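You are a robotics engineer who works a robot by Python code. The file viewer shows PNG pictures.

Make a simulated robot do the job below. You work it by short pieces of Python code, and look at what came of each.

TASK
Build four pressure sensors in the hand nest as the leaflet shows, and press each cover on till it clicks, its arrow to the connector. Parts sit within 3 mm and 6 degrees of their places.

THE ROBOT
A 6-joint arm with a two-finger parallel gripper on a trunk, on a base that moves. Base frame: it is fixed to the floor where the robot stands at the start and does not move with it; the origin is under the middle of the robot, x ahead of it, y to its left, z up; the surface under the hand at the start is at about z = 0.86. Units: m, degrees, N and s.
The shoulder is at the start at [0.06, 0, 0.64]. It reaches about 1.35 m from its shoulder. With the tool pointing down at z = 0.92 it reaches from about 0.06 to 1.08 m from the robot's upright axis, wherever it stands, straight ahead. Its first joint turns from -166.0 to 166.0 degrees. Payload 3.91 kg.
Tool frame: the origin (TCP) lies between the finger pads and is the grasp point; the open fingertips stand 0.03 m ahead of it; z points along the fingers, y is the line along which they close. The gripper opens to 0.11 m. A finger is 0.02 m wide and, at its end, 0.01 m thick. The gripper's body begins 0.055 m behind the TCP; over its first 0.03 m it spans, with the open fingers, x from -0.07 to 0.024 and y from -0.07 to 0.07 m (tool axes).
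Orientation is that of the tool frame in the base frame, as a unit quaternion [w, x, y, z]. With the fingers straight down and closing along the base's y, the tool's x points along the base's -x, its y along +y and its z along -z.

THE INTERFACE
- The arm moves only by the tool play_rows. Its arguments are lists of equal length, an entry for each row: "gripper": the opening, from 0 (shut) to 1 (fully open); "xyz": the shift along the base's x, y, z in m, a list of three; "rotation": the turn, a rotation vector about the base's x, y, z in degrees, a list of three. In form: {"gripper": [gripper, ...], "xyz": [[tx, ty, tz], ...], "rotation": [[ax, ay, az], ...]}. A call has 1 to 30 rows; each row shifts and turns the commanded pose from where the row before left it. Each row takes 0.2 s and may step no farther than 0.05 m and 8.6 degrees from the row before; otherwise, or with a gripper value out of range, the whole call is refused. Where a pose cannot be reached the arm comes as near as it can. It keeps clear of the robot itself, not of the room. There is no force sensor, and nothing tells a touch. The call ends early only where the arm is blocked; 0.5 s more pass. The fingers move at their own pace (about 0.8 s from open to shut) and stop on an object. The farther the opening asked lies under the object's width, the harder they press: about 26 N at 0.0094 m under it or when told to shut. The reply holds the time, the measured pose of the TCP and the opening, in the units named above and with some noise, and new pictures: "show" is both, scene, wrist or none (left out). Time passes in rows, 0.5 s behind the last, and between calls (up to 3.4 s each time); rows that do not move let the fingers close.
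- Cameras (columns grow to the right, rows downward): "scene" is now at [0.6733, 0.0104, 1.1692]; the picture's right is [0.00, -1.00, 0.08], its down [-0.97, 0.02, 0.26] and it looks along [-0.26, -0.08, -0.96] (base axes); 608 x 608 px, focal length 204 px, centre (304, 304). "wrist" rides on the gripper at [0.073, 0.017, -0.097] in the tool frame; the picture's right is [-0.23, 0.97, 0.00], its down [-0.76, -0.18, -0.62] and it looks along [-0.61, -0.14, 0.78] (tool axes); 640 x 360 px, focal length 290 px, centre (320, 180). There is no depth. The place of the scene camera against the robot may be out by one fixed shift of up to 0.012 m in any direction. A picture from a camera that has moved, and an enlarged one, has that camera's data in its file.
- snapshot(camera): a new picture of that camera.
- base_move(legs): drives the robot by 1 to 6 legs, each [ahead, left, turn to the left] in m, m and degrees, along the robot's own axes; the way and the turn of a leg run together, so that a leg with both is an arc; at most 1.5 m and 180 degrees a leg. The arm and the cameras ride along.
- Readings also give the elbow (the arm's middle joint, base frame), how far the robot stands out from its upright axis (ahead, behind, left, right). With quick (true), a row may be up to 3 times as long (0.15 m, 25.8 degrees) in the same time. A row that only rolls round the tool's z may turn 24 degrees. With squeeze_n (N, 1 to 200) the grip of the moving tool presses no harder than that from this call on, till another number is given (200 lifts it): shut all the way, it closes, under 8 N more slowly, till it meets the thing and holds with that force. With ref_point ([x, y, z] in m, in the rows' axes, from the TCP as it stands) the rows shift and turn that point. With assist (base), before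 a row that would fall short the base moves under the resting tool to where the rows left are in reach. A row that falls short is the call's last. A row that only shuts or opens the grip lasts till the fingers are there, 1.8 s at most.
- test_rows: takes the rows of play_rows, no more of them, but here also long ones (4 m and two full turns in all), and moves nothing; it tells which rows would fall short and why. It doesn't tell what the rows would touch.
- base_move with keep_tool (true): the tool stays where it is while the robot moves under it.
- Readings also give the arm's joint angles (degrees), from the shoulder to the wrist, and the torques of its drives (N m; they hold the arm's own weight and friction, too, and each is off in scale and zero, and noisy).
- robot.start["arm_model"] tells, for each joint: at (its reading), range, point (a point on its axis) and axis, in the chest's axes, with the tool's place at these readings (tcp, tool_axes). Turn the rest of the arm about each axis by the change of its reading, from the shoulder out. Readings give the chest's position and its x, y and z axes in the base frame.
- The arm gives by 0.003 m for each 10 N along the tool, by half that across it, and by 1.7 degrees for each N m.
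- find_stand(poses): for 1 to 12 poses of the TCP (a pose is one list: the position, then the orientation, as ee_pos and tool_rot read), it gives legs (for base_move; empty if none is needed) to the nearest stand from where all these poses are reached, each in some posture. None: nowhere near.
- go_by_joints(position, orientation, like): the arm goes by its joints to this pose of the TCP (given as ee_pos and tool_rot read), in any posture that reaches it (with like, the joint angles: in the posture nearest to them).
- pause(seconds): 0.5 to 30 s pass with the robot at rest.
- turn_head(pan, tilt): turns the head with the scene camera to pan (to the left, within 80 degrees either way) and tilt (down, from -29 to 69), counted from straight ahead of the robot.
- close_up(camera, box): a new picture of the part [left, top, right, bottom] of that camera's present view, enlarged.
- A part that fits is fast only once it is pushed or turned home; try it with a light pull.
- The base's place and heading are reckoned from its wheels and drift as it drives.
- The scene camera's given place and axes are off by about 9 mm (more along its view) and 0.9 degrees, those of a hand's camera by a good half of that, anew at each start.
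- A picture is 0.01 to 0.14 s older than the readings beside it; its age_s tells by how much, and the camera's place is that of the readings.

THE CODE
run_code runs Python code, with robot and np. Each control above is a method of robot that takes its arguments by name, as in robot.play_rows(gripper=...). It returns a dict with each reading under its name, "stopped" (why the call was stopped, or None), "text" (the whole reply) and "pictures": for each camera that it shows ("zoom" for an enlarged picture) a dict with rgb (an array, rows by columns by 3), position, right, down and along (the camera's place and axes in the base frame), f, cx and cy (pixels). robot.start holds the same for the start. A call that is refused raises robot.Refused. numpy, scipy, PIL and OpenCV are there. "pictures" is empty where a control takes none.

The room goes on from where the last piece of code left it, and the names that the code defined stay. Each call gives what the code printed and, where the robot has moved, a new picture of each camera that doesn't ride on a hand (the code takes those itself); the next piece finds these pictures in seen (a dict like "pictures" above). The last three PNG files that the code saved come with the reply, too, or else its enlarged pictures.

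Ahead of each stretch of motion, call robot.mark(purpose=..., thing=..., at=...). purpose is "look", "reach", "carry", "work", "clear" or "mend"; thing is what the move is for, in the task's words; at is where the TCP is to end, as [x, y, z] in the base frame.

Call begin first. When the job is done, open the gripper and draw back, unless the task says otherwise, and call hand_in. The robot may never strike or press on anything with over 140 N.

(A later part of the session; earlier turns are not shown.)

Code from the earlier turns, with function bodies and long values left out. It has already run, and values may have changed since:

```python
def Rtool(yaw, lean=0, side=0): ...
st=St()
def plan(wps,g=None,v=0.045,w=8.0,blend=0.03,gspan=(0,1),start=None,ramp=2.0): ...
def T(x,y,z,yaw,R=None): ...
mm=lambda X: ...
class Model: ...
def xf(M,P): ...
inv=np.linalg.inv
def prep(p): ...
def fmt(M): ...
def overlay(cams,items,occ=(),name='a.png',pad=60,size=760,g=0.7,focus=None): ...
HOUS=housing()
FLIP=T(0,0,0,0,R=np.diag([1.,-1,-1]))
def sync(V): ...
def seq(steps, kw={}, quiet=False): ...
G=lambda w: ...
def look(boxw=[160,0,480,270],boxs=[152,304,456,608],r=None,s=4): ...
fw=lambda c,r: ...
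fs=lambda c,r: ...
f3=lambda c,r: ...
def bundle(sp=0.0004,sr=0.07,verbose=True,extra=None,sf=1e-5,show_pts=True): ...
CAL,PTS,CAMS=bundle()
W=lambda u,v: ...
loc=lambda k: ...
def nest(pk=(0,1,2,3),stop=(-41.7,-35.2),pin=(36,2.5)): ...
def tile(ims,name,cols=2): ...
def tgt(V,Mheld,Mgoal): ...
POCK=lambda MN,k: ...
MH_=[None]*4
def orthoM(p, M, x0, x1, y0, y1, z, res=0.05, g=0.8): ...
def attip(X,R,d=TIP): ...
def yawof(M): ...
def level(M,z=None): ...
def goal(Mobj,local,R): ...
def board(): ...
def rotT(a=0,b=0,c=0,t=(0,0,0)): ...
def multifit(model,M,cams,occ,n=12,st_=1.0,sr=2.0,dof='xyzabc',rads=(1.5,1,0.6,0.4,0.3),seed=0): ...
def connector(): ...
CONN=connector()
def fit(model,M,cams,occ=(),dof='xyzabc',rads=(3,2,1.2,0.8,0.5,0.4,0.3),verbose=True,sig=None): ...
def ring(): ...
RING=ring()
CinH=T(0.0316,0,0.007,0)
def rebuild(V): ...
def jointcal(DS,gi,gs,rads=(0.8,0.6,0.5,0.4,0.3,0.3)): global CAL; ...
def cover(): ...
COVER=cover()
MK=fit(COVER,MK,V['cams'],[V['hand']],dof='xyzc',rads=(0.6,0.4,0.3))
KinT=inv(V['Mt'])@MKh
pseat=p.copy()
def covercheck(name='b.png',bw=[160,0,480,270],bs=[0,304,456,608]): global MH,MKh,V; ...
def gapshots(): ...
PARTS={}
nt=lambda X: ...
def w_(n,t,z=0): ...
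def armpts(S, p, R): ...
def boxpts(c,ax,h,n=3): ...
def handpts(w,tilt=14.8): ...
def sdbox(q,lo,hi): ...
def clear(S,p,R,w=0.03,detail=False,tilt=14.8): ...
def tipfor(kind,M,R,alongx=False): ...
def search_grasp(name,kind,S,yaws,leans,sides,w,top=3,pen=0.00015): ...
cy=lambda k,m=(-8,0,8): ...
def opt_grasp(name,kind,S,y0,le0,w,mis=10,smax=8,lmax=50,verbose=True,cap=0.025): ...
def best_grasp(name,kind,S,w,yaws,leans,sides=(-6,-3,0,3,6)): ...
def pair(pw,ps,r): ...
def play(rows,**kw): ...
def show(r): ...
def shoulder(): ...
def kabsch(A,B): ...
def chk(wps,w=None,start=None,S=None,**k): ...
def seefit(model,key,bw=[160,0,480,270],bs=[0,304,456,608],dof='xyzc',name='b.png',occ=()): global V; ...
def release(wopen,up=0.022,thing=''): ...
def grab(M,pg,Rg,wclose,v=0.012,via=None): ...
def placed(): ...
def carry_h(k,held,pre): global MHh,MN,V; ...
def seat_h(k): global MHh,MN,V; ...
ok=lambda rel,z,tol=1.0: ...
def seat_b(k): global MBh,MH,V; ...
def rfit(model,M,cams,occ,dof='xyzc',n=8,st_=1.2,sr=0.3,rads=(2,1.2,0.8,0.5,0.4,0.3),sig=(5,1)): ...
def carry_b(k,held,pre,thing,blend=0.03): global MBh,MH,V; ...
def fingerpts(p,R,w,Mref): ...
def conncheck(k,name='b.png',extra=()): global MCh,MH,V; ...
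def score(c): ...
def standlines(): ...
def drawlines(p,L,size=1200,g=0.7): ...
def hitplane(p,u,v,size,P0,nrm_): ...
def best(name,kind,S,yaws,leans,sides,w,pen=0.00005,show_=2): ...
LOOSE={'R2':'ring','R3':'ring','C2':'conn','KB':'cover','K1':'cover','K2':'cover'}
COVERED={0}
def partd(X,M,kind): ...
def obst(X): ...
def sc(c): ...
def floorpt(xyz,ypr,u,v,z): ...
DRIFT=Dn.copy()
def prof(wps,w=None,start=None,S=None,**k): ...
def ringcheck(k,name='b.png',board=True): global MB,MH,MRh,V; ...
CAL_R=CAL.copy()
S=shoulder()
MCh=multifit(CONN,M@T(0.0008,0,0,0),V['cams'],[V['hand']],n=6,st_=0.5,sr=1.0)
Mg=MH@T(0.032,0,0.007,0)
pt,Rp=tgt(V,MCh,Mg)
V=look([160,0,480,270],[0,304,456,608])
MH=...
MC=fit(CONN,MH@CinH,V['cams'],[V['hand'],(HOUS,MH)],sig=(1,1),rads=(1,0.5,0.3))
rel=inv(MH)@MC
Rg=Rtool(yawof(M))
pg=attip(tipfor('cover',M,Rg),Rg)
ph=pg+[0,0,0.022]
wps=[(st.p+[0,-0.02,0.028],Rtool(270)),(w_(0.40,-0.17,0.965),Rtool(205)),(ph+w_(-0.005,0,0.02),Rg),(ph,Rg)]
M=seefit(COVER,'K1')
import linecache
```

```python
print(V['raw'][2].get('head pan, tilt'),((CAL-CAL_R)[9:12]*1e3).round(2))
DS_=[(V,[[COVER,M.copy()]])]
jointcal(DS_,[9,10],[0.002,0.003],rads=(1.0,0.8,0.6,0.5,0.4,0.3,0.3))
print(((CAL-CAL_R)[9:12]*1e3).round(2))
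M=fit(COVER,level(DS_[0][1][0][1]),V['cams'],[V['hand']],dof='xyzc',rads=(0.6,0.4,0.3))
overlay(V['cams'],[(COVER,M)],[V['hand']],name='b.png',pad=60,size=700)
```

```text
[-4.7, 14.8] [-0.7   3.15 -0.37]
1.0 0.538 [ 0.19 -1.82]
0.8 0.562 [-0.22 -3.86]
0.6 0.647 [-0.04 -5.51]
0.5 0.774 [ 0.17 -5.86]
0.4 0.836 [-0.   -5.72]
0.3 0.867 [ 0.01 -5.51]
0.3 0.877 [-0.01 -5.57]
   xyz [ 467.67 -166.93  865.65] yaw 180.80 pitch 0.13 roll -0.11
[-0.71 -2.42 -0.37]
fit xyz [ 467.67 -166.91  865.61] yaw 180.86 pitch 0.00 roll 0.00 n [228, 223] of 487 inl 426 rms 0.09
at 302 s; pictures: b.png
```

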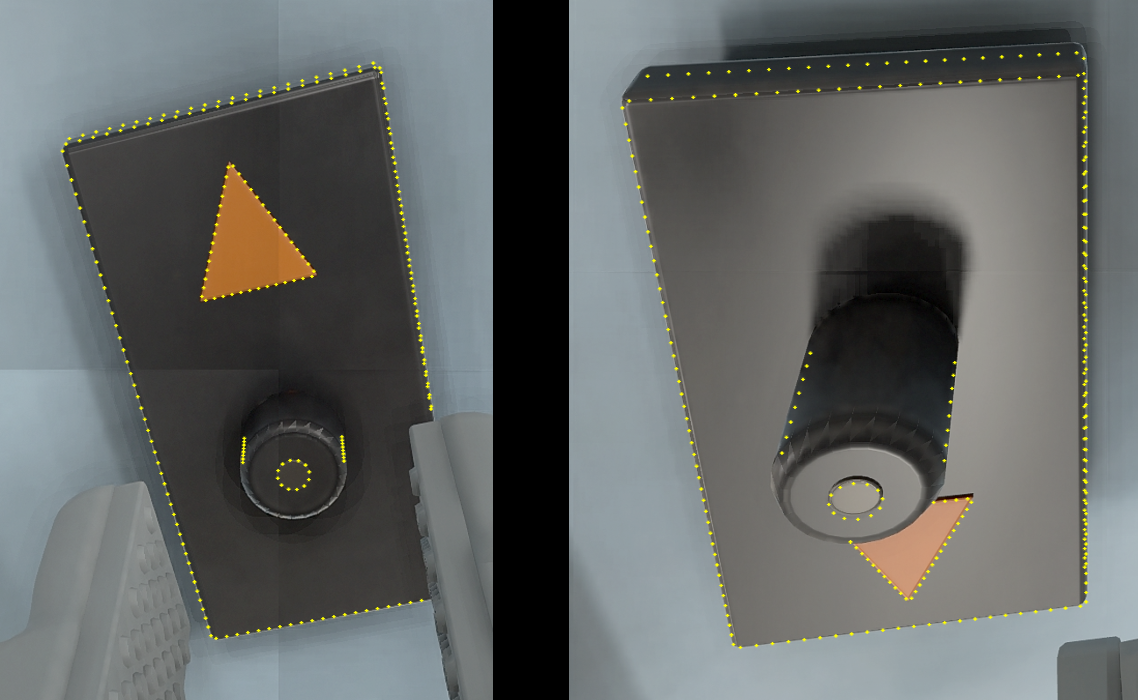

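```python
Rg=Rtool(yawof(M)); pg=attip(tipfor('cover',M,Rg),Rg); print(clear(S,pg,Rg,0.028,True))
robot.mark(purpose='reach',thing='black cover',at=pg.tolist())
held=grab(M,pg,Rg,0.0)
V=look([160,0,480,270],[0,304,456,608])
DS_=[(V,[[COVER,M.copy()]])]
jointcal(DS_,[10],[0.003],rads=(1.0,0.8,0.5,0.4,0.3,0.3))
MKh=DS_[0][1][0][1]; print('in hand',fmt(inv(V['Mt']@FLIP)@MKh)); print('old',fmt(inv(FLIP)@KinT))
overlay(V['cams'],[(COVER,MKh)],[V['hand']],name='b.png',pad=60,size=700)
```

```text
(0.0106, {'board': (0.0106, 'head'), 'rib': (0.0249, 'head'), 'wall': (0.2786, 'head'), 'table': (0.0288, 'tip'), 'foot': (0.052, 'head'), 'parts': (0.0623, 'finger')}, array([ -0.,  74., -47.]), np.float64(0.853))
5 rows
t 303.6 pos [ 0.473  -0.1653  0.8989] cmd [ 0.4734 -0.1668  0.8975] w 0.0116 stop None
 rot err [ 0.   -0.46 -0.17] q [46.2, 12.1, 0.0, 93.5, 0.3, 74.0, -46.8] tq [-0.91, -38.66, -0.24, -20.98, -0.07, 0.03, 0.06] out [0.674, 0.305, 0.305, 0.581]
tool xyz [ 472.54 -165.45  898.2 ] yaw 180.75 pitch 0.44 roll -0.11 w 0.0116
1.0 0.458 [0.02]
0.8 0.559 [1.5]
0.5 0.684 [1.6]
0.4 0.818 [1.58]
0.3 0.829 [1.49]
0.3 0.826 [1.47]
   xyz [ 468.66 -165.95  864.24] yaw 181.60 pitch 3.73 roll 0.03
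in hand xyz [  4.15   0.52 -33.93] yaw 0.86 pitch 3.29 roll 0.14
old xyz [  6.03  -0.11 -31.73] yaw 0.32 pitch 0.08 roll -0.10
at 304 s; pictures: scene, b.png
```

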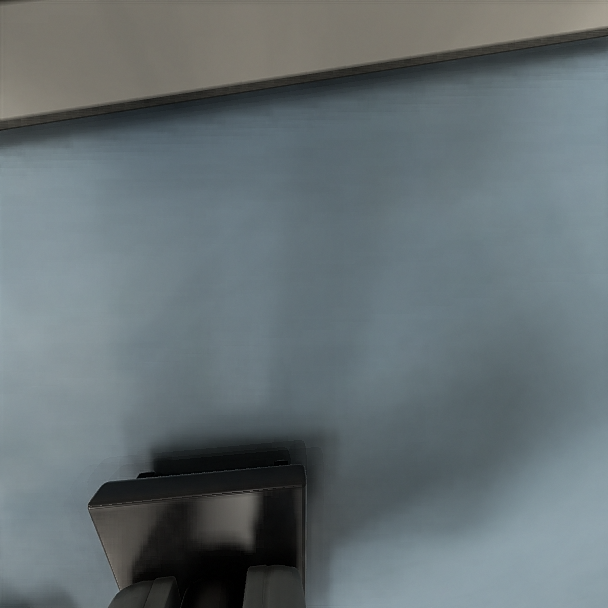

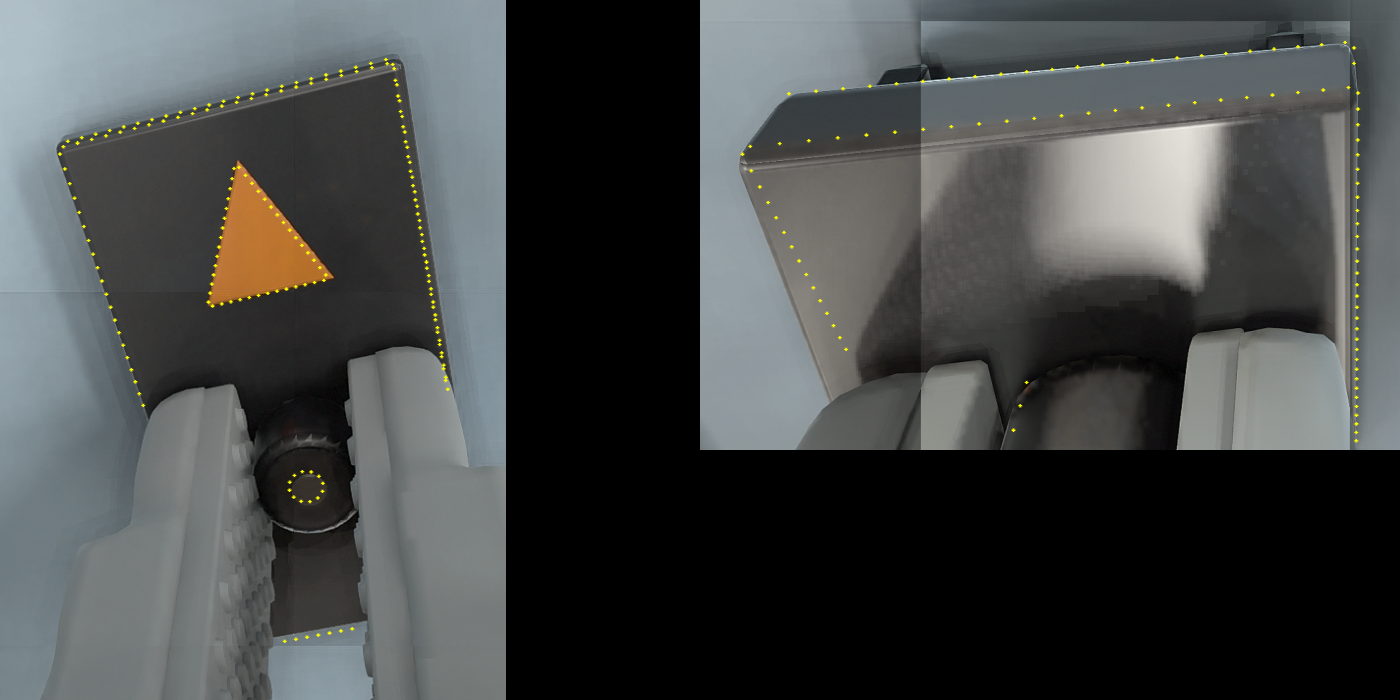

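```python
out=[]
rg=np.random.default_rng(0)
for i in range(14):
    F=fit(COVER,M@rotT(0,0,rg.normal()*0.7,t=rg.normal(size=3)*[0.7,0.7,0.6]+[0,-1,0.3]),V['cams'],[V['hand']],dof='xyzc',rads=(1.2,0.8,0.5,0.3),verbose=False); out.append((fit.score,F))
out.sort(key=lambda o:-o[0])
for s_,F in out[:6]: print('%.2f'%s_,fmt(F),'|',fmt(inv(V['Mt']@FLIP)@F))
MKh=out[0][1]
overlay(V['cams'],[(COVER,MKh)],[V['hand']],name='b.png',pad=60,size=800)
```

```text
0.90 xyz [ 467.17 -165.37  866.48] yaw 181.22 pitch 0.00 roll 0.00 | xyz [  5.61  -0.09 -31.68] yaw 0.47 pitch -0.44 roll 0.11
0.90 xyz [ 467.17 -165.37  866.48] yaw 181.21 pitch 0.00 roll 0.00 | xyz [  5.61  -0.08 -31.68] yaw 0.46 pitch -0.44 roll 0.11
0.90 xyz [ 467.18 -165.36  866.48] yaw 181.24 pitch 0.00 roll 0.00 | xyz [  5.61  -0.09 -31.68] yaw 0.49 pitch -0.44 roll 0.11
0.89 xyz [ 467.17 -165.37  866.48] yaw 181.20 pitch 0.00 roll 0.00 | xyz [  5.61  -0.08 -31.68] yaw 0.45 pitch -0.44 roll 0.11
0.89 xyz [ 467.17 -165.38  866.48] yaw 181.19 pitch 0.00 roll 0.00 | xyz [  5.61  -0.08 -31.68] yaw 0.44 pitch -0.44 roll 0.11
0.88 xyz [ 467.17 -165.39  866.5 ] yaw 181.14 pitch 0.00 roll 0.00 | xyz [  5.61  -0.06 -31.66] yaw 0.39 pitch -0.44 roll 0.11
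at 304 s; pictures: b.png
```

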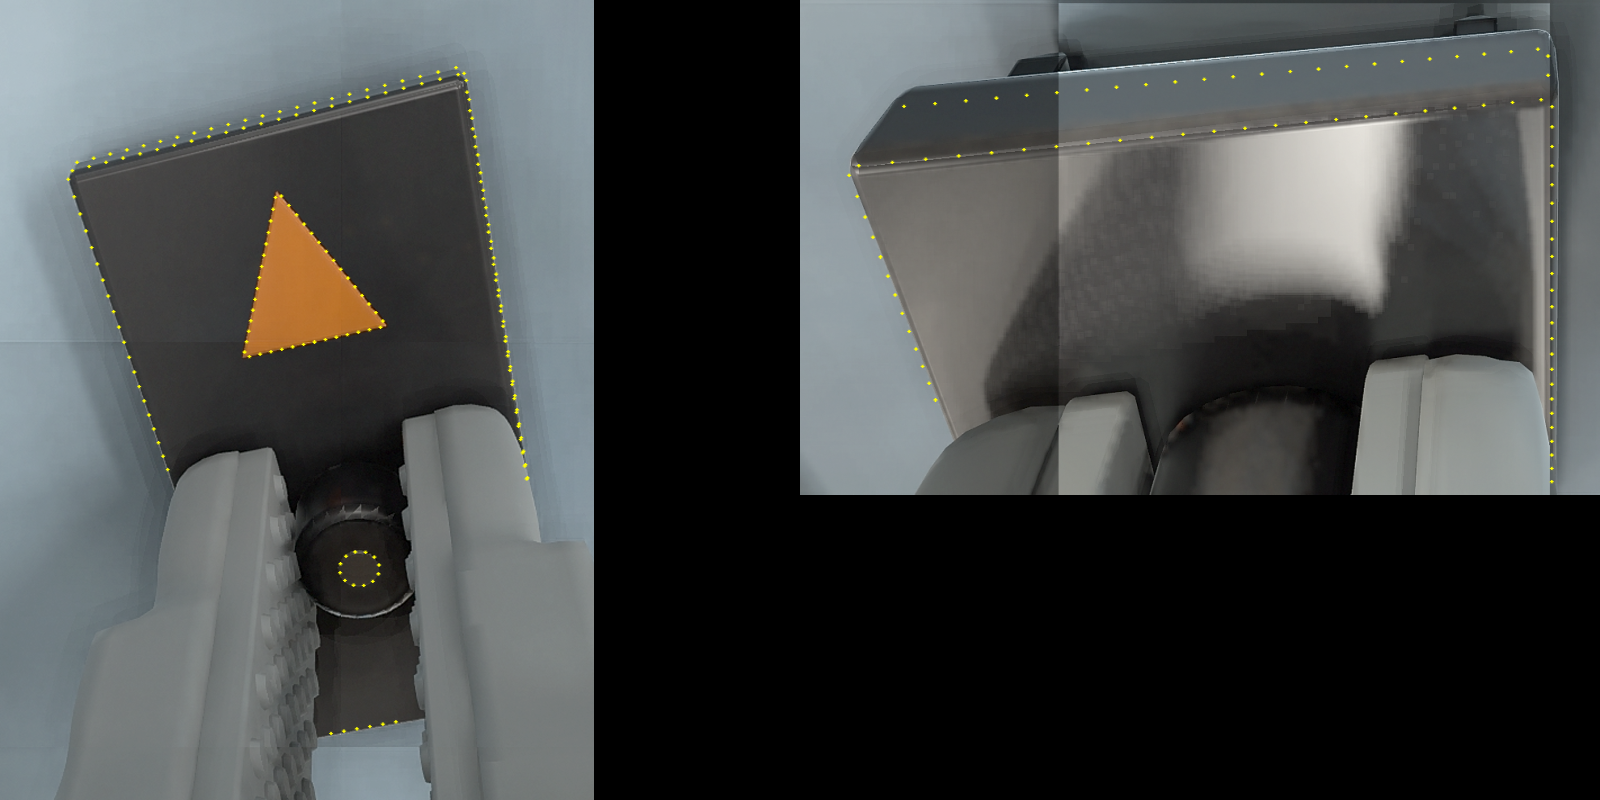

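```python
sync(V); KinT=inv(V['Mt'])@MKh; LOOSE.pop('K1')
KSEAT=T(0.00035,0,0.0219,0)
def coverm():
    m=Model(); m.box(-33.25,32.85,-17.8,17.8,-0.8,2.75); c=[(32.85,17.8),(-33.25,17.8),(-33.25,-17.8),(32.85,-17.8)]
    m.poly(c,2.75); m.poly(c,-0.8)
    m.cyl(-5.7,0,6.2,3,12); m.cyl(-5.7,0,5.3,3,13.1,sil=False); m.circle(-5.7,0,13.4,1.95,12)
    m.poly([(13.7,7),(27.8,0),(13.7,-7)],3.45,step=1); return m
COVER2=coverm()
F=fit(COVER2,MKh,V['cams'],[V['hand']],dof='xyzabc',rads=(0.6,0.4,0.3),sig=(1,1)); print(fit.score,fmt(inv(V['Mt']@FLIP)@F))
overlay(V['cams'],[(COVER2,F)],[V['hand']],name='a.png',pad=60,size=700)
k=3; Mg=MH_[k]@KSEAT; pt,Rp=tgt(V,MKh,Mg); ph2=pt+[0,0,0.016]; SKIP={k}
wps=[(st.p+[-0.004,0.001,0.035],st.R),(st.p+[-0.02,0.02,0.06],st.R),(ph2+[0.004,-0.008,0.010],Rp),(ph2,Rp)]
prof(wps,w=0.012,blend=0.02)
robot.mark(purpose='carry',thing='black cover',at=pt.tolist())
seq([('go',wps,dict(blend=0.02,v=0.035))])
def coverlook(k,name='b.png',pan=True):
    global V,MKh,MH
    V=look([160,0,480,270],[0,304,456,608])
    MKh=fit(COVER2,V['Mt']@KinT,V['cams'],[V['hand']],rads=(0.6,0.4,0.3),sig=(0.7,0.7))
    MH=rfit(HOUS,MH_[k],V['cams'],[V['hand'],(COVER2,MKh),(CONN,MH_[k]@CinH)],dof='xyzc')
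    MCc=fit(CONN,MH@CinH,V['cams'],[V['hand'],(COVER2,MKh),(HOUS,MH)],dof='xyc',sig=(1,1),rads=(1,0.6,0.4,0.3))
    print('in hand',fmt(inv(V['Mt']@FLIP)@MKh)); print('cover rel',fmt(inv(MH)@MKh)); print('conn rel',fmt(inv(MH)@MCc))
    overlay(V['cams'],[(COVER2,MKh),(HOUS,MH),(CONN,MCc)],[V['hand']],name=name,pad=50,size=800)
coverlook(3)
```

```text
fit xyz [ 467.18 -165.34  866.33] yaw 181.32 pitch -0.06 roll -0.18 n [174, 80] of 257 inl 234 rms 0.07
0.9105058365758755 xyz [  5.6   -0.11 -31.83] yaw 0.57 pitch -0.50 roll -0.08
0 [ 0.446 -0.226  0.898] board 12/head rib 26/head table 29/tip foot 53/head [  0.  74. -47.]
1 [ 0.445 -0.226  0.909] board 18/head rib 33/head table 40/tip [  0.  75. -47.]
2 [ 0.439 -0.22   0.939] board 38/head rib 52/head [  0.  78. -47.]
3 [ 0.42  -0.19   0.957]  [  0.  79. -48.]
4 [ 0.396 -0.153  0.956]  [  0.  78. -51.]
5 [ 0.38  -0.127  0.951] parts 56/tip [  0.  77. -53.]
6 [ 0.377 -0.119  0.944] parts 47/tip [  0.  76. -53.]
8 rows
t 305.6 pos [ 0.3898 -0.0705  0.9433] cmd [ 0.3894 -0.0684  0.9444] w 0.0116 stop None
 rot err [-0.5   0.17  0.  ] q [45.3, -0.6, 0.0, 104.0, -0.1, 76.1, -52.9] tq [-1.21, -26.04, 0.44, -20.9, 0.1, 0.04, 0.0] out [0.595, 0.305, 0.305, 0.482]
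tool xyz [389.85 -69.66 943.49] yaw 187.84 pitch 0.24 roll 0.25 w 0.0116
fit xyz [384.42 -70.54 911.74] yaw 188.13 pitch -0.21 roll 0.25 n [176, 78] of 255 inl 226 rms 0.09
rfit xyz [384.75 -69.3  875.46] yaw 188.12 pitch 0.00 roll 0.00 [0.74, 0.74, 0.71, 0.71, 0.69, 0.61, 0.57, 0.49]
fit xyz [353.37 -73.55 882.46] yaw 188.21 pitch 0.00 roll 0.00 n [39, 0] of 39 inl 35 rms 0.07
in hand xyz [  5.63  -0.   -31.73] yaw 0.29 pitch -0.45 roll -0.00
cover rel xyz [ 0.5   1.18 36.28] yaw 0.01 pitch -0.21 roll 0.25
conn rel xyz [31.67 -0.23  7.  ] yaw 0.09 pitch 0.00 roll 0.00
at 306 s; pictures: scene, a.png, b.png
```

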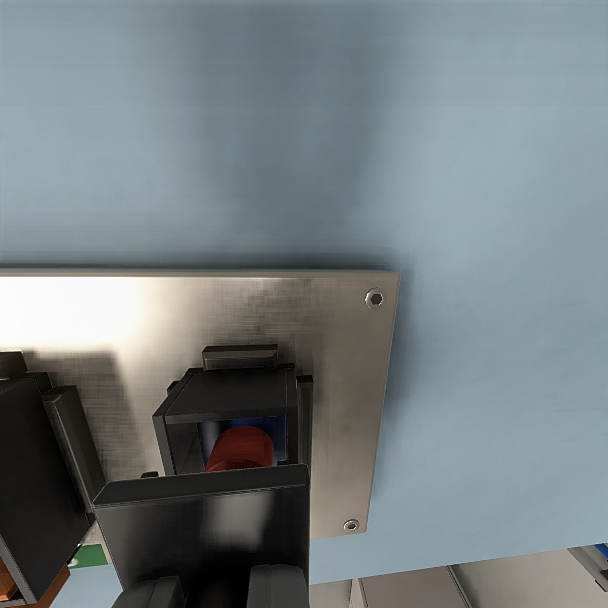

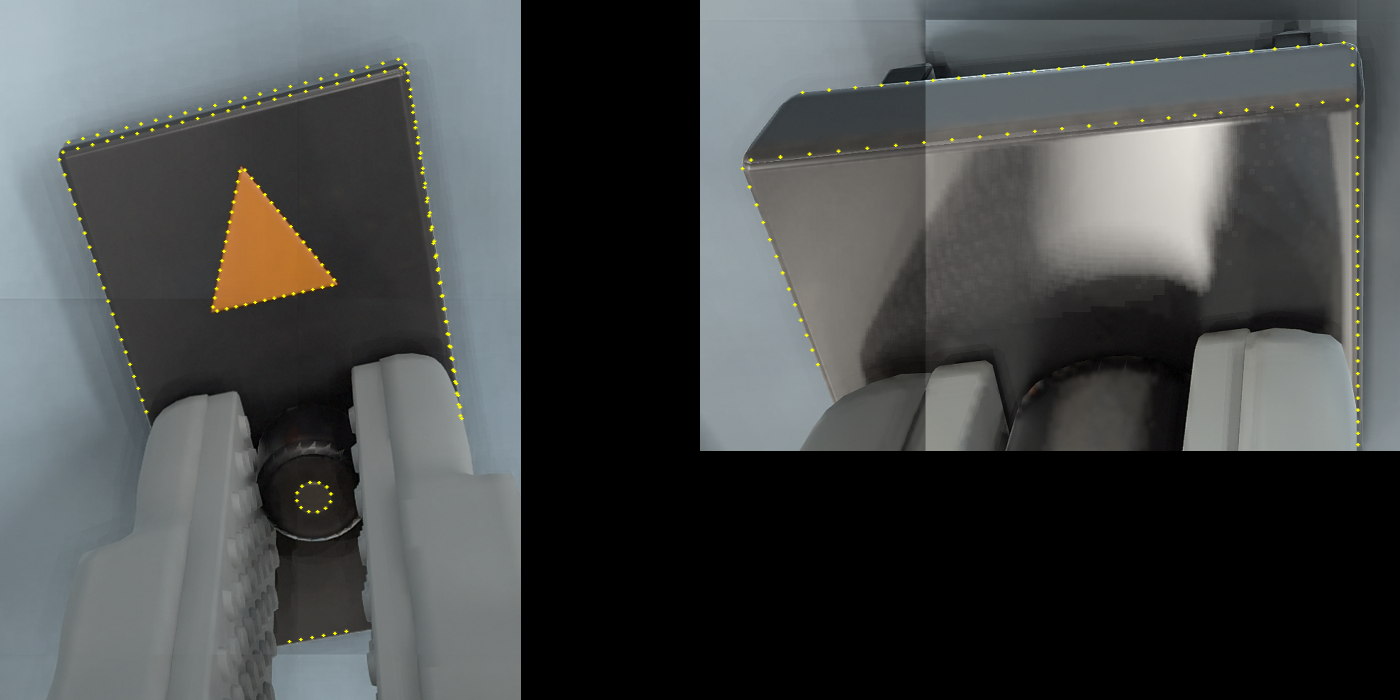

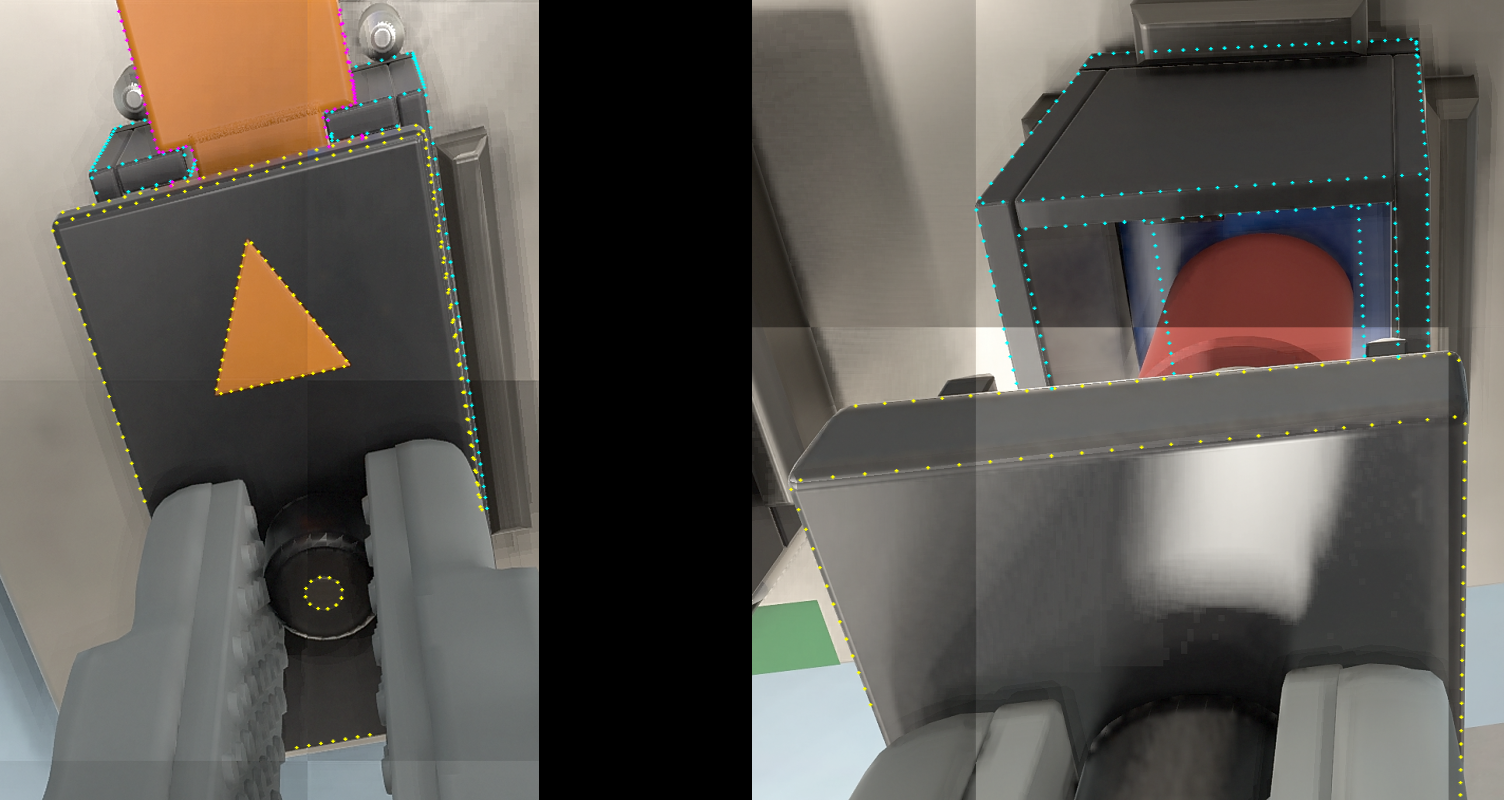

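```python
MH_[3]=MH; KinT=inv(V['Mt'])@MKh
pt,Rp=tgt(V,MKh,MH@KSEAT); sync(V)
robot.mark(purpose='carry',thing='black cover',at=pt.tolist())
seq([('go',[(pt+[0,0,0.0075],Rp)],dict(v=0.006,ramp=1,w=3)),('go',[(pt+[0,0,-0.0003],Rp)],dict(v=0.003,ramp=1))])
coverlook(3)
```

```text
7 rows
t 307.5 pos [ 0.3898 -0.0692  0.9293] cmd [ 0.3897 -0.0686  0.9288] w 0.0116 stop None
 rot err [ 0.17  0.46 -0.02] q [45.4, -0.3, 0.0, 105.1, 0.2, 75.2, -53.0] tq [-0.1, -24.24, -0.32, -21.29, 0.13, 0.0, -0.06] out [0.595, 0.305, 0.305, 0.483]
tool xyz [389.64 -68.33 929.54] yaw 187.80 pitch 0.10 roll -0.31 w 0.0116
fit xyz [383.96 -68.84 897.85] yaw 188.05 pitch -0.83 roll -0.52 n [171, 77] of 255 inl 206 rms 0.08
rfit xyz [384.62 -68.81 876.11] yaw 187.81 pitch 0.00 roll 0.00 [0.72, 0.7, 0.69, 0.68, 0.68, 0.68, 0.68, 0.66]
fit xyz [353.29 -72.94 883.11] yaw 187.89 pitch 0.00 roll 0.00 n [39, 0] of 40 inl 37 rms 0.07
in hand xyz [  5.75  -0.09 -31.68] yaw 0.24 pitch -0.93 roll -0.21
cover rel xyz [ 0.65 -0.06 21.74] yaw 0.24 pitch -0.83 roll -0.52
conn rel xyz [31.6  -0.17  7.  ] yaw 0.07 pitch 0.00 roll 0.00
at 307 s; pictures: scene, b.png
```

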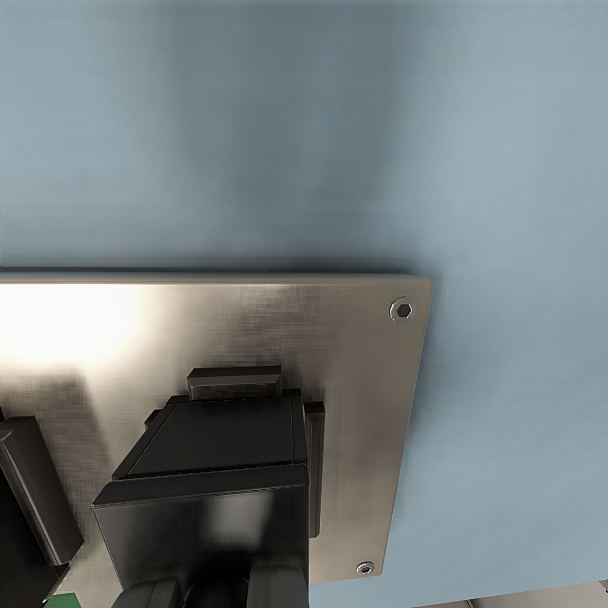

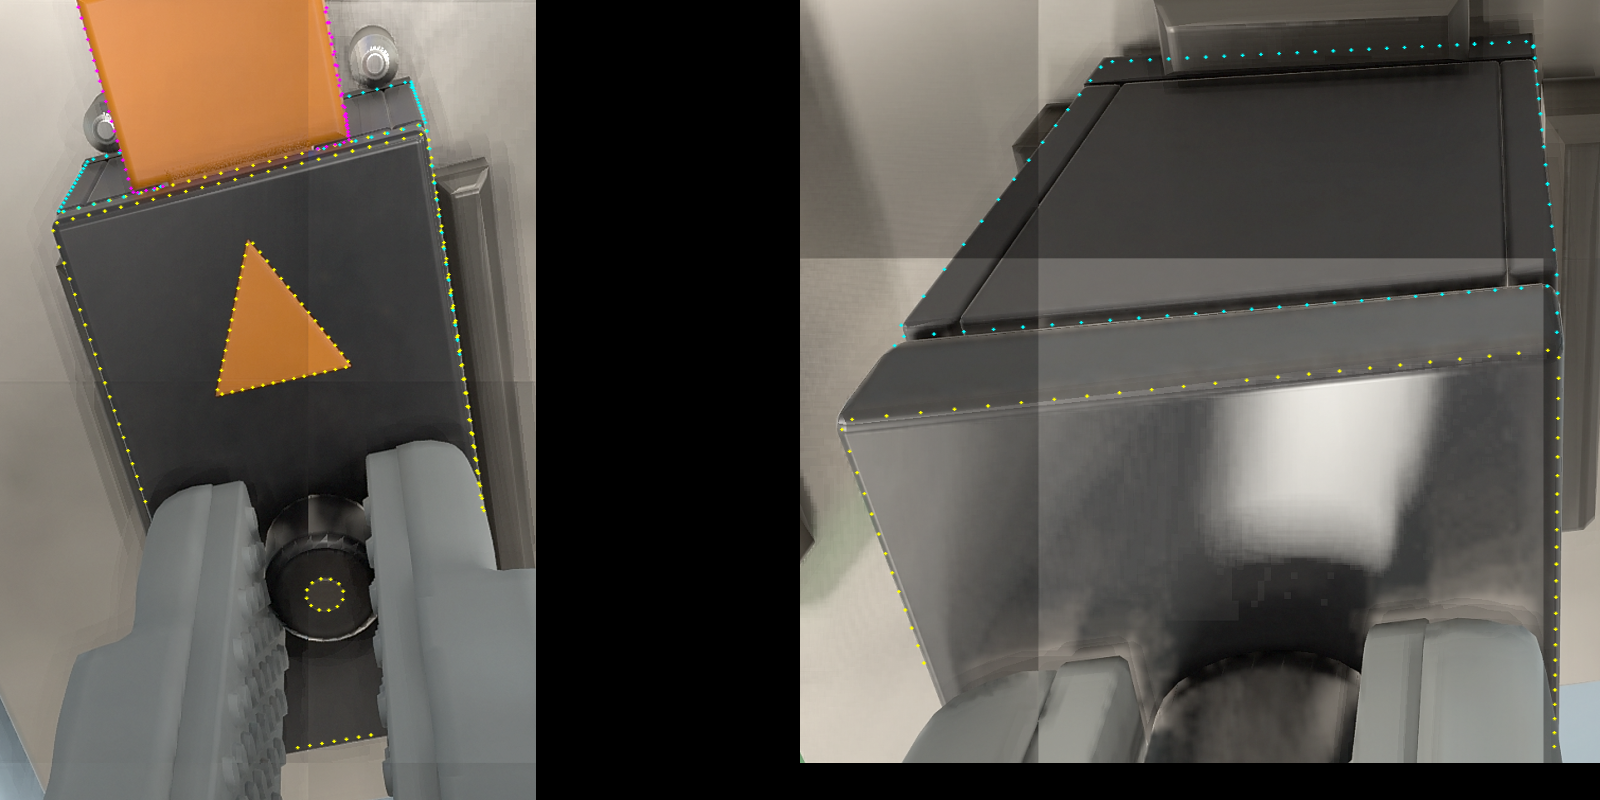

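```python
def press_and_pull(k,thing):
    global V,MH,MKh,pseat,MHs
    pseat=st.p.copy(); MHs=MH.copy(); tq0=np.array(st.r['joint torques'])
    robot.mark(purpose='work',thing=thing,at=pseat.tolist())
    r=seq([('go',[(pseat+[0,0,-0.015],None)],dict(v=0.0025,ramp=1))])
    arm=np.hypot(*(pseat-shoulder())[:2]); print('force about %.0f N'%((r['joint torques'][1]-tq0[1])/arm),'sank',mm(xf(DRIFT,np.array(r['ee_pos']))-pseat))
    a=robot.snapshot(camera='wrist')['pictures']['wrist']['rgb']
    if r['stopped']: return
    r=seq([('go',[(pseat+[0,0,0.0048],None)],dict(v=0.005,ramp=1))])
    V=look([160,0,480,270],[0,304,456,608])
    MKh=fit(COVER2,V['Mt']@KinT,V['cams'],[V['hand']],rads=(1.0,0.6,0.4,0.3),sig=(0.7,0.7))
    for nm,M0_ in (('hanging',MKh@inv(KSEAT)),('left',MHs)):
        F=fit(HOUS,M0_,V['cams'],[V['hand'],(COVER2,MKh),(CONN,M0_@CinH)],dof='xyz',sig=(0.7,0.3),rads=(1,0.6,0.4,0.3),verbose=False); print(nm,'score %.2f'%fit.score,'housing rose',mm(F[:3,3]-MHs[:3,3]),'cover rel',fmt(inv(F)@MKh))
        if nm=='hanging': MH=F
    overlay(V['cams'],[(COVER2,MKh),(HOUS,MH)],[V['hand']],name='b.png',pad=90,size=800)
press_and_pull(3,'black cover')
```

```text
8 rows
t 309.2 pos [ 0.3893 -0.0682  0.9286] cmd [ 0.3897 -0.0686  0.9138] w 0.0117 stop None
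 rot err [-0.04  0.22 -0.14] q [45.3, -0.2, 0.0, 105.2, 0.1, 74.7, -52.9] tq [-0.34, -5.17, 1.04, -0.19, -0.13, 0.31, 0.04] out [0.595, 0.305, 0.305, 0.482]
force about 32 N sank [-0.41  0.45 -0.25]
5 rows
t 310.5 pos [ 0.3901 -0.0685  0.9341] cmd [ 0.3897 -0.0686  0.9336] w 0.0116 stop None
 rot err [ 0.18  0.23 -0.02] q [45.4, -0.4, 0.0, 104.7, 0.2, 75.6, -53.1] tq [0.28, -25.22, -0.59, -21.62, -0.07, 0.15, -0.05] out [0.595, 0.305, 0.305, 0.484]
tool xyz [389.81 -68.31 934.04] yaw 187.81 pitch 0.24 roll -0.28 w 0.0116
fit xyz [384.2  -68.87 902.74] yaw 188.06 pitch -0.76 roll -0.38 n [170, 78] of 255 inl 199 rms 0.08
hanging score 0.73 housing rose [0.06 0.   5.44] cover rel xyz [ 0.76 -0.15 21.18] yaw 360.00 pitch 0.00 roll 0.00
left score 0.41 housing rose [ 0.54 -0.01  0.69] cover rel xyz [ 0.95 -0.09 25.94] yaw 0.25 pitch -0.76 roll -0.38
at 311 s; pictures: scene, b.png
```

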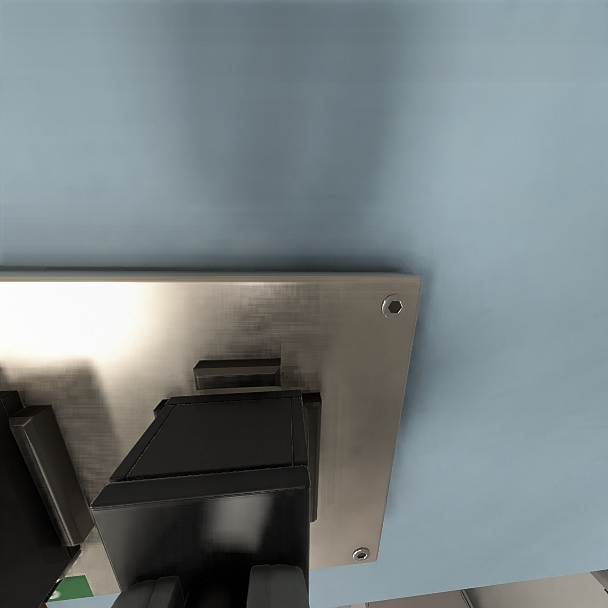

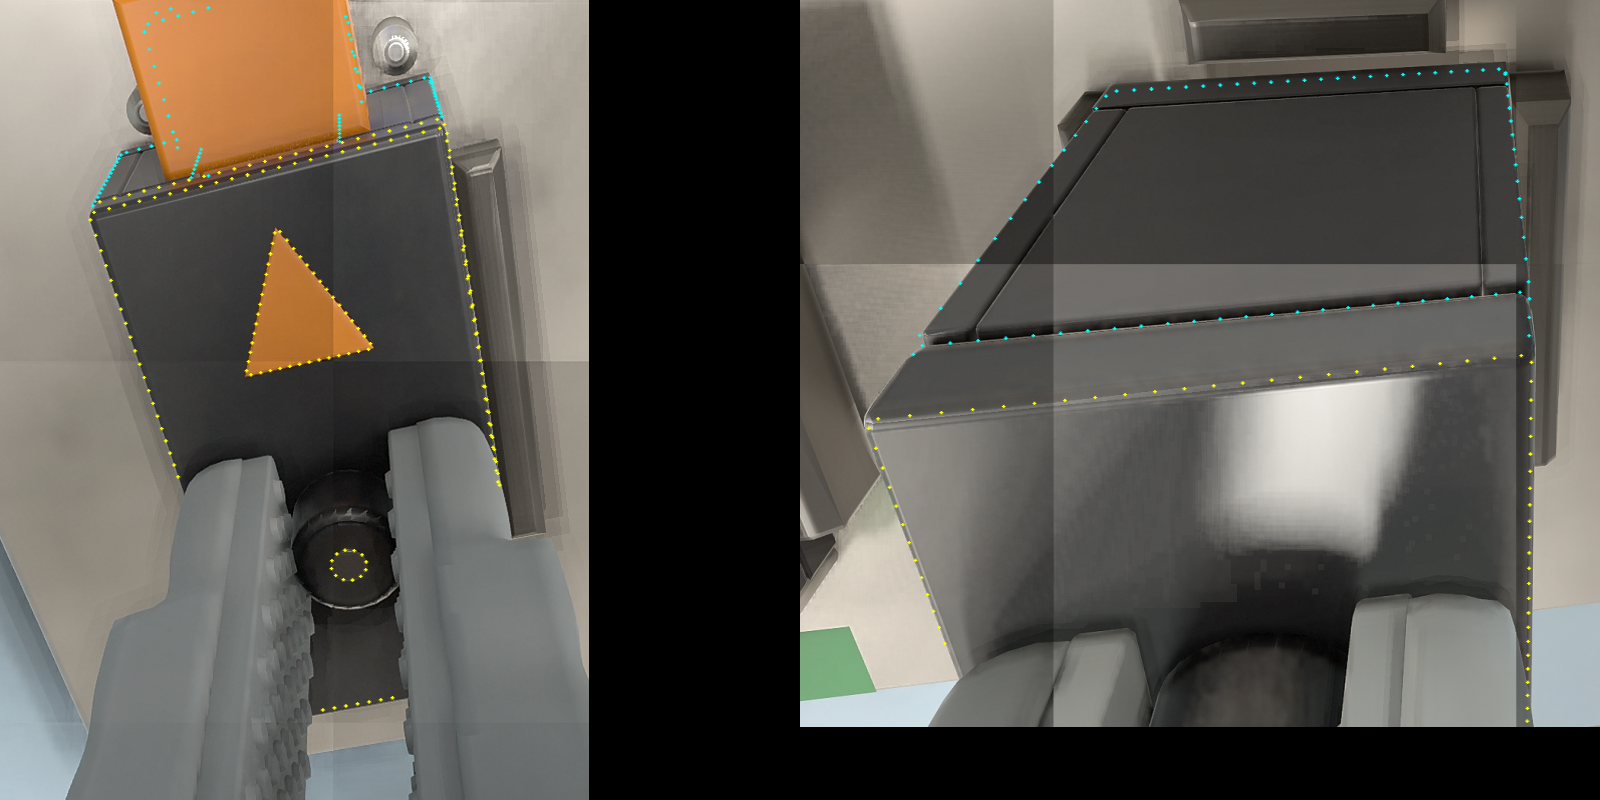

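```python
def setback(k,thing,up=0.022):
    global V,MH,MK
    robot.mark(purpose='carry',thing=thing,at=pseat.tolist())
    seq([('go',[(pseat+[0,0,-0.0008],None)],dict(v=0.003,ramp=1))],quiet=True)
    release(0.026,up,thing)
    V=look([160,0,480,270],[0,304,456,608])
    MK=fit(COVER2,MHs@KSEAT,V['cams'],[V['hand']],rads=(1.5,1.0,0.6,0.4,0.3),sig=(1,0.7),verbose=False)
    MH=fit(HOUS,MHs,V['cams'],[V['hand'],(COVER2,MK),(CONN,MHs@CinH)],dof='xyzc',sig=(1,0.3),rads=(1.5,1,0.6,0.4,0.3),verbose=False)
    print('housing moved',mm(MH[:3,3]-MHs[:3,3]),'cover rel',fmt(inv(MH)@MK))
    overlay(V['cams'],[(COVER2,MK),(HOUS,MH),(CONN,MH@CinH)],[V['hand']],name='a.png',pad=90,size=800)
    COVERED.add(k); return abs(MH[2,3]-MHs[2,3])<0.0015
if setback(3,'black cover'):
    sync(V); M=PARTS['K2']; Rg=Rtool(yawof(M)); pg=attip(tipfor('cover',M,Rg),Rg); ph=pg+[0,0,0.022]; SKIP={'K2',3}
    wps=[(st.p+[0.003,-0.04,0.012],st.R),(ph+[-0.01,0.06,0.03],Rg),(ph,Rg)]
    prof(wps,w=0.028,blend=0.03)
    rows=plan(wps,blend=0.03)[0]; print(robot.test_rows(**rows)['text'])
    robot.mark(purpose='reach',thing='black cover',at=pg.tolist())
    seq([('go',wps,dict(blend=0.03,g=G(0.030),gspan=(0.2,0.22)))])
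    V=look([160,0,480,270],[0,304,456,608])
    M=fit(COVER2,M,V['cams'],[V['hand']],dof='xyzc',sig=(5,3))
    DS_=[(V,[[COVER2,M.copy()]])]; jointcal(DS_,[10],[0.003],rads=(1.0,0.8,0.6,0.5,0.4,0.3))
    M=fit(COVER2,level(DS_[0][1][0][1]),V['cams'],[V['hand']],dof='xyzc',rads=(0.6,0.4,0.3)); print('moved',mm(M[:3,3]-PARTS['K2'][:3,3]))
    overlay(V['cams'],[(COVER2,M)],[V['hand']],name='b.png',pad=60,size=600)
```

```text
tool xyz [390.52 -68.26 951.07] yaw 187.78 pitch 0.58 roll 0.07 w 0.0264
housing moved [ 0.09 -0.44  1.6 ] cover rel xyz [-0.23  0.07 19.96] yaw 0.13 pitch -0.36 roll 0.01
at 313 s; pictures: scene, a.png
```

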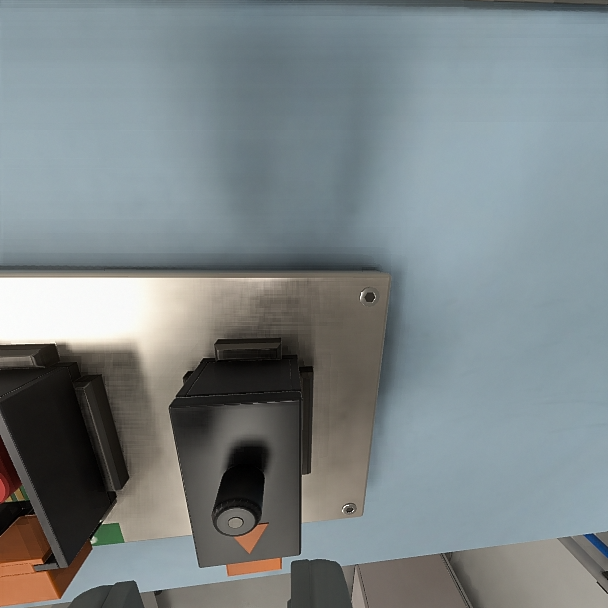

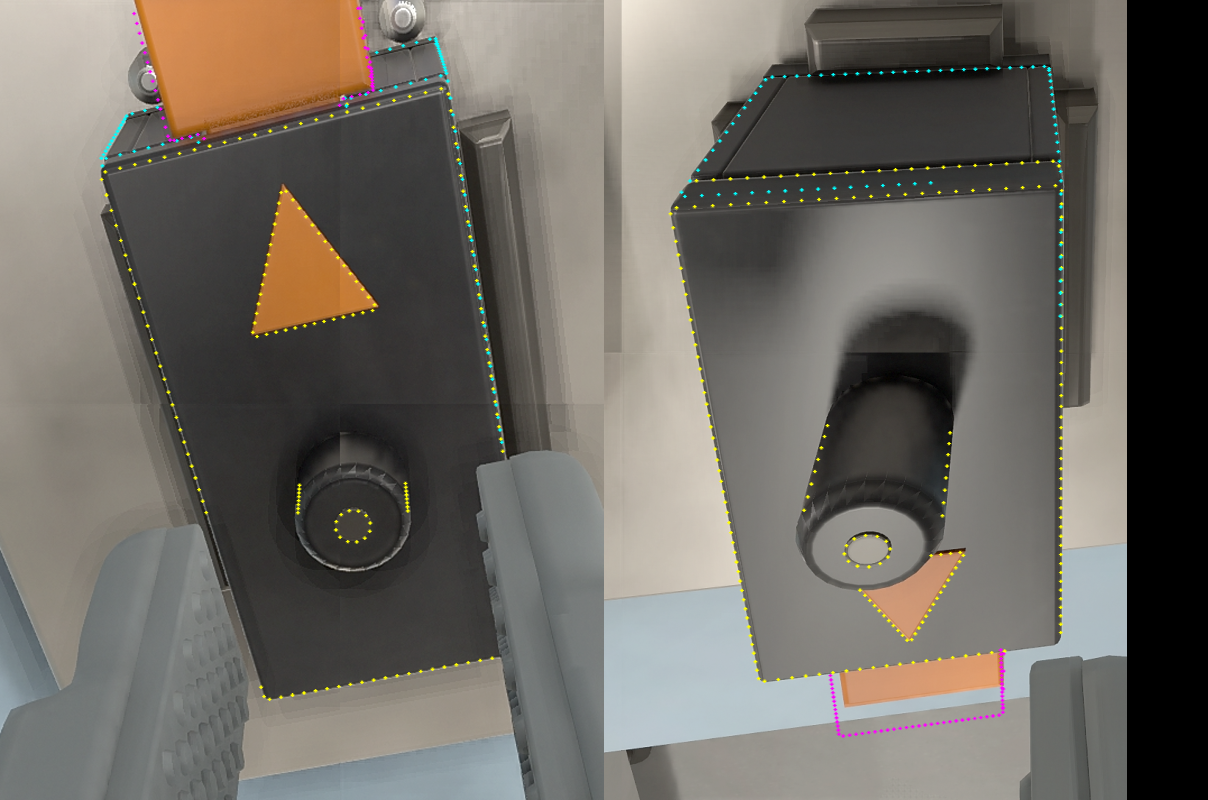

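```python
print(fmt(MK))
def setback(k,thing,up=0.022):
    global V,MH,MK
    robot.mark(purpose='carry',thing=thing,at=pseat.tolist())
    seq([('go',[(pseat+[0,0,-0.0008],None)],dict(v=0.003,ramp=1))],quiet=True)
    release(0.026,up,thing)
    V=look([160,0,480,270],[0,304,456,608])
    MK=fit(COVER2,MHs@KSEAT,V['cams'],[V['hand']],rads=(1.5,1.0,0.6,0.4,0.3),sig=(1,0.7),verbose=False); MH=level(MK@inv(KSEAT))
    print('cover',fmt(MK),'rel to housing as seated',fmt(inv(MHs)@MK))
    overlay(V['cams'],[(COVER2,MK),(HOUS,MH),(CONN,MH@CinH)],[V['hand']],name='a.png',pad=90,size=800)
    COVERED.add(k); return abs(MK[2,3]-0.8975)<0.0015
sync(V); M=PARTS['K2']; Rg=Rtool(yawof(M)); pg=attip(tipfor('cover',M,Rg),Rg); ph=pg+[0,0,0.022]; SKIP={'K2',3}
wps=[(st.p+[0.003,-0.04,0.012],st.R),(ph+[-0.01,0.06,0.03],Rg),(ph,Rg)]
prof(wps,w=0.028,blend=0.03)
rows=plan(wps,blend=0.03)[0]; print(robot.test_rows(**rows)['text'])
robot.mark(purpose='reach',thing='black cover',at=pg.tolist())
seq([('go',wps,dict(blend=0.03,g=G(0.030),gspan=(0.2,0.22)))])
def seecover(M,name='b.png'):
    global V
    V=look([160,0,480,270],[0,304,456,608]); M0_=M
    M=fit(COVER2,M,V['cams'],[V['hand']],dof='xyzc',sig=(5,3))
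    DS_=[(V,[[COVER2,M.copy()]])]; jointcal(DS_,[10],[0.003],rads=(1.0,0.8,0.6,0.5,0.4,0.3))
    M=fit(COVER2,level(DS_[0][1][0][1]),V['cams'],[V['hand']],dof='xyzc',rads=(0.6,0.4,0.3)); print('moved',mm(M[:3,3]-M0_[:3,3]))
    overlay(V['cams'],[(COVER2,M)],[V['hand']],name=name,pad=60,size=600); return M
M=seecover(M)
```

```text
xyz [384.94 -69.28 897.67] yaw 187.91 pitch -0.36 roll 0.01
0 [ 0.378 -0.119  0.951] parts 44/tip [  0.  77. -53.]
1 [ 0.378 -0.129  0.954] parts 53/tip [  0.  77. -53.]
2 [ 0.376 -0.158  0.961]  [  0.  78. -55.]
3 [ 0.379 -0.199  0.961]  [  0.  79. -58.]
4 [ 0.382 -0.24   0.96 ]  [  0.  80. -61.]
5 [ 0.385 -0.281  0.958]  [  0.  80. -63.]
6 [ 0.388 -0.322  0.956]  [  0.  82. -66.]
7 [ 0.391 -0.364  0.954]  [  0.  83. -68.]
8 [ 0.394 -0.405  0.952]  [  0.  85. -70.]
9 [ 0.397 -0.446  0.95 ]  [  0.  87. -72.]
10 [ 0.398 -0.484  0.938]  [  0.  89. -73.]
11 [ 0.399 -0.511  0.924] table 56/tip [  0.  89. -74.]
12 [ 0.4  -0.52  0.92] table 51/tip [  0.  90. -74.]
every row is in reach
12 rows
t 316.0 pos [ 0.4631 -0.4632  0.9197] cmd [ 0.4648 -0.4622  0.9199] w 0.0296 stop None
 rot err [ 0.05  0.47 -0.11] q [59.1, 37.0, 0.0, 53.1, -0.3, 90.0, -74.1] tq [-0.97, -60.33, 0.79, -21.39, -0.13, 0.09, 0.0] out [0.67, 0.305, 0.305, 0.872]
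tool xyz [ 463.71 -462.61  919.99] yaw 195.32 pitch -0.32 roll -0.28 w 0.0296
fit xyz [ 459.53 -464.81  865.04] yaw 195.12 pitch 0.00 roll 0.00 n [228, 204] of 449 inl 366 rms 0.09
1.0 0.661 [-1.82]
0.8 0.655 [-1.77]
0.6 0.699 [-1.78]
0.5 0.735 [-1.83]
0.4 0.739 [-1.82]
0.3 0.757 [-1.85]
   xyz [ 459.55 -464.74  865.1 ] yaw 195.18 pitch -0.20 roll -0.16
fit xyz [ 459.47 -464.76  865.12] yaw 195.17 pitch 0.00 roll 0.00 n [230, 209] of 449 inl 389 rms 0.09
moved [ 0.15 -1.02 -0.88]
at 316 s; pictures: scene, b.png
```

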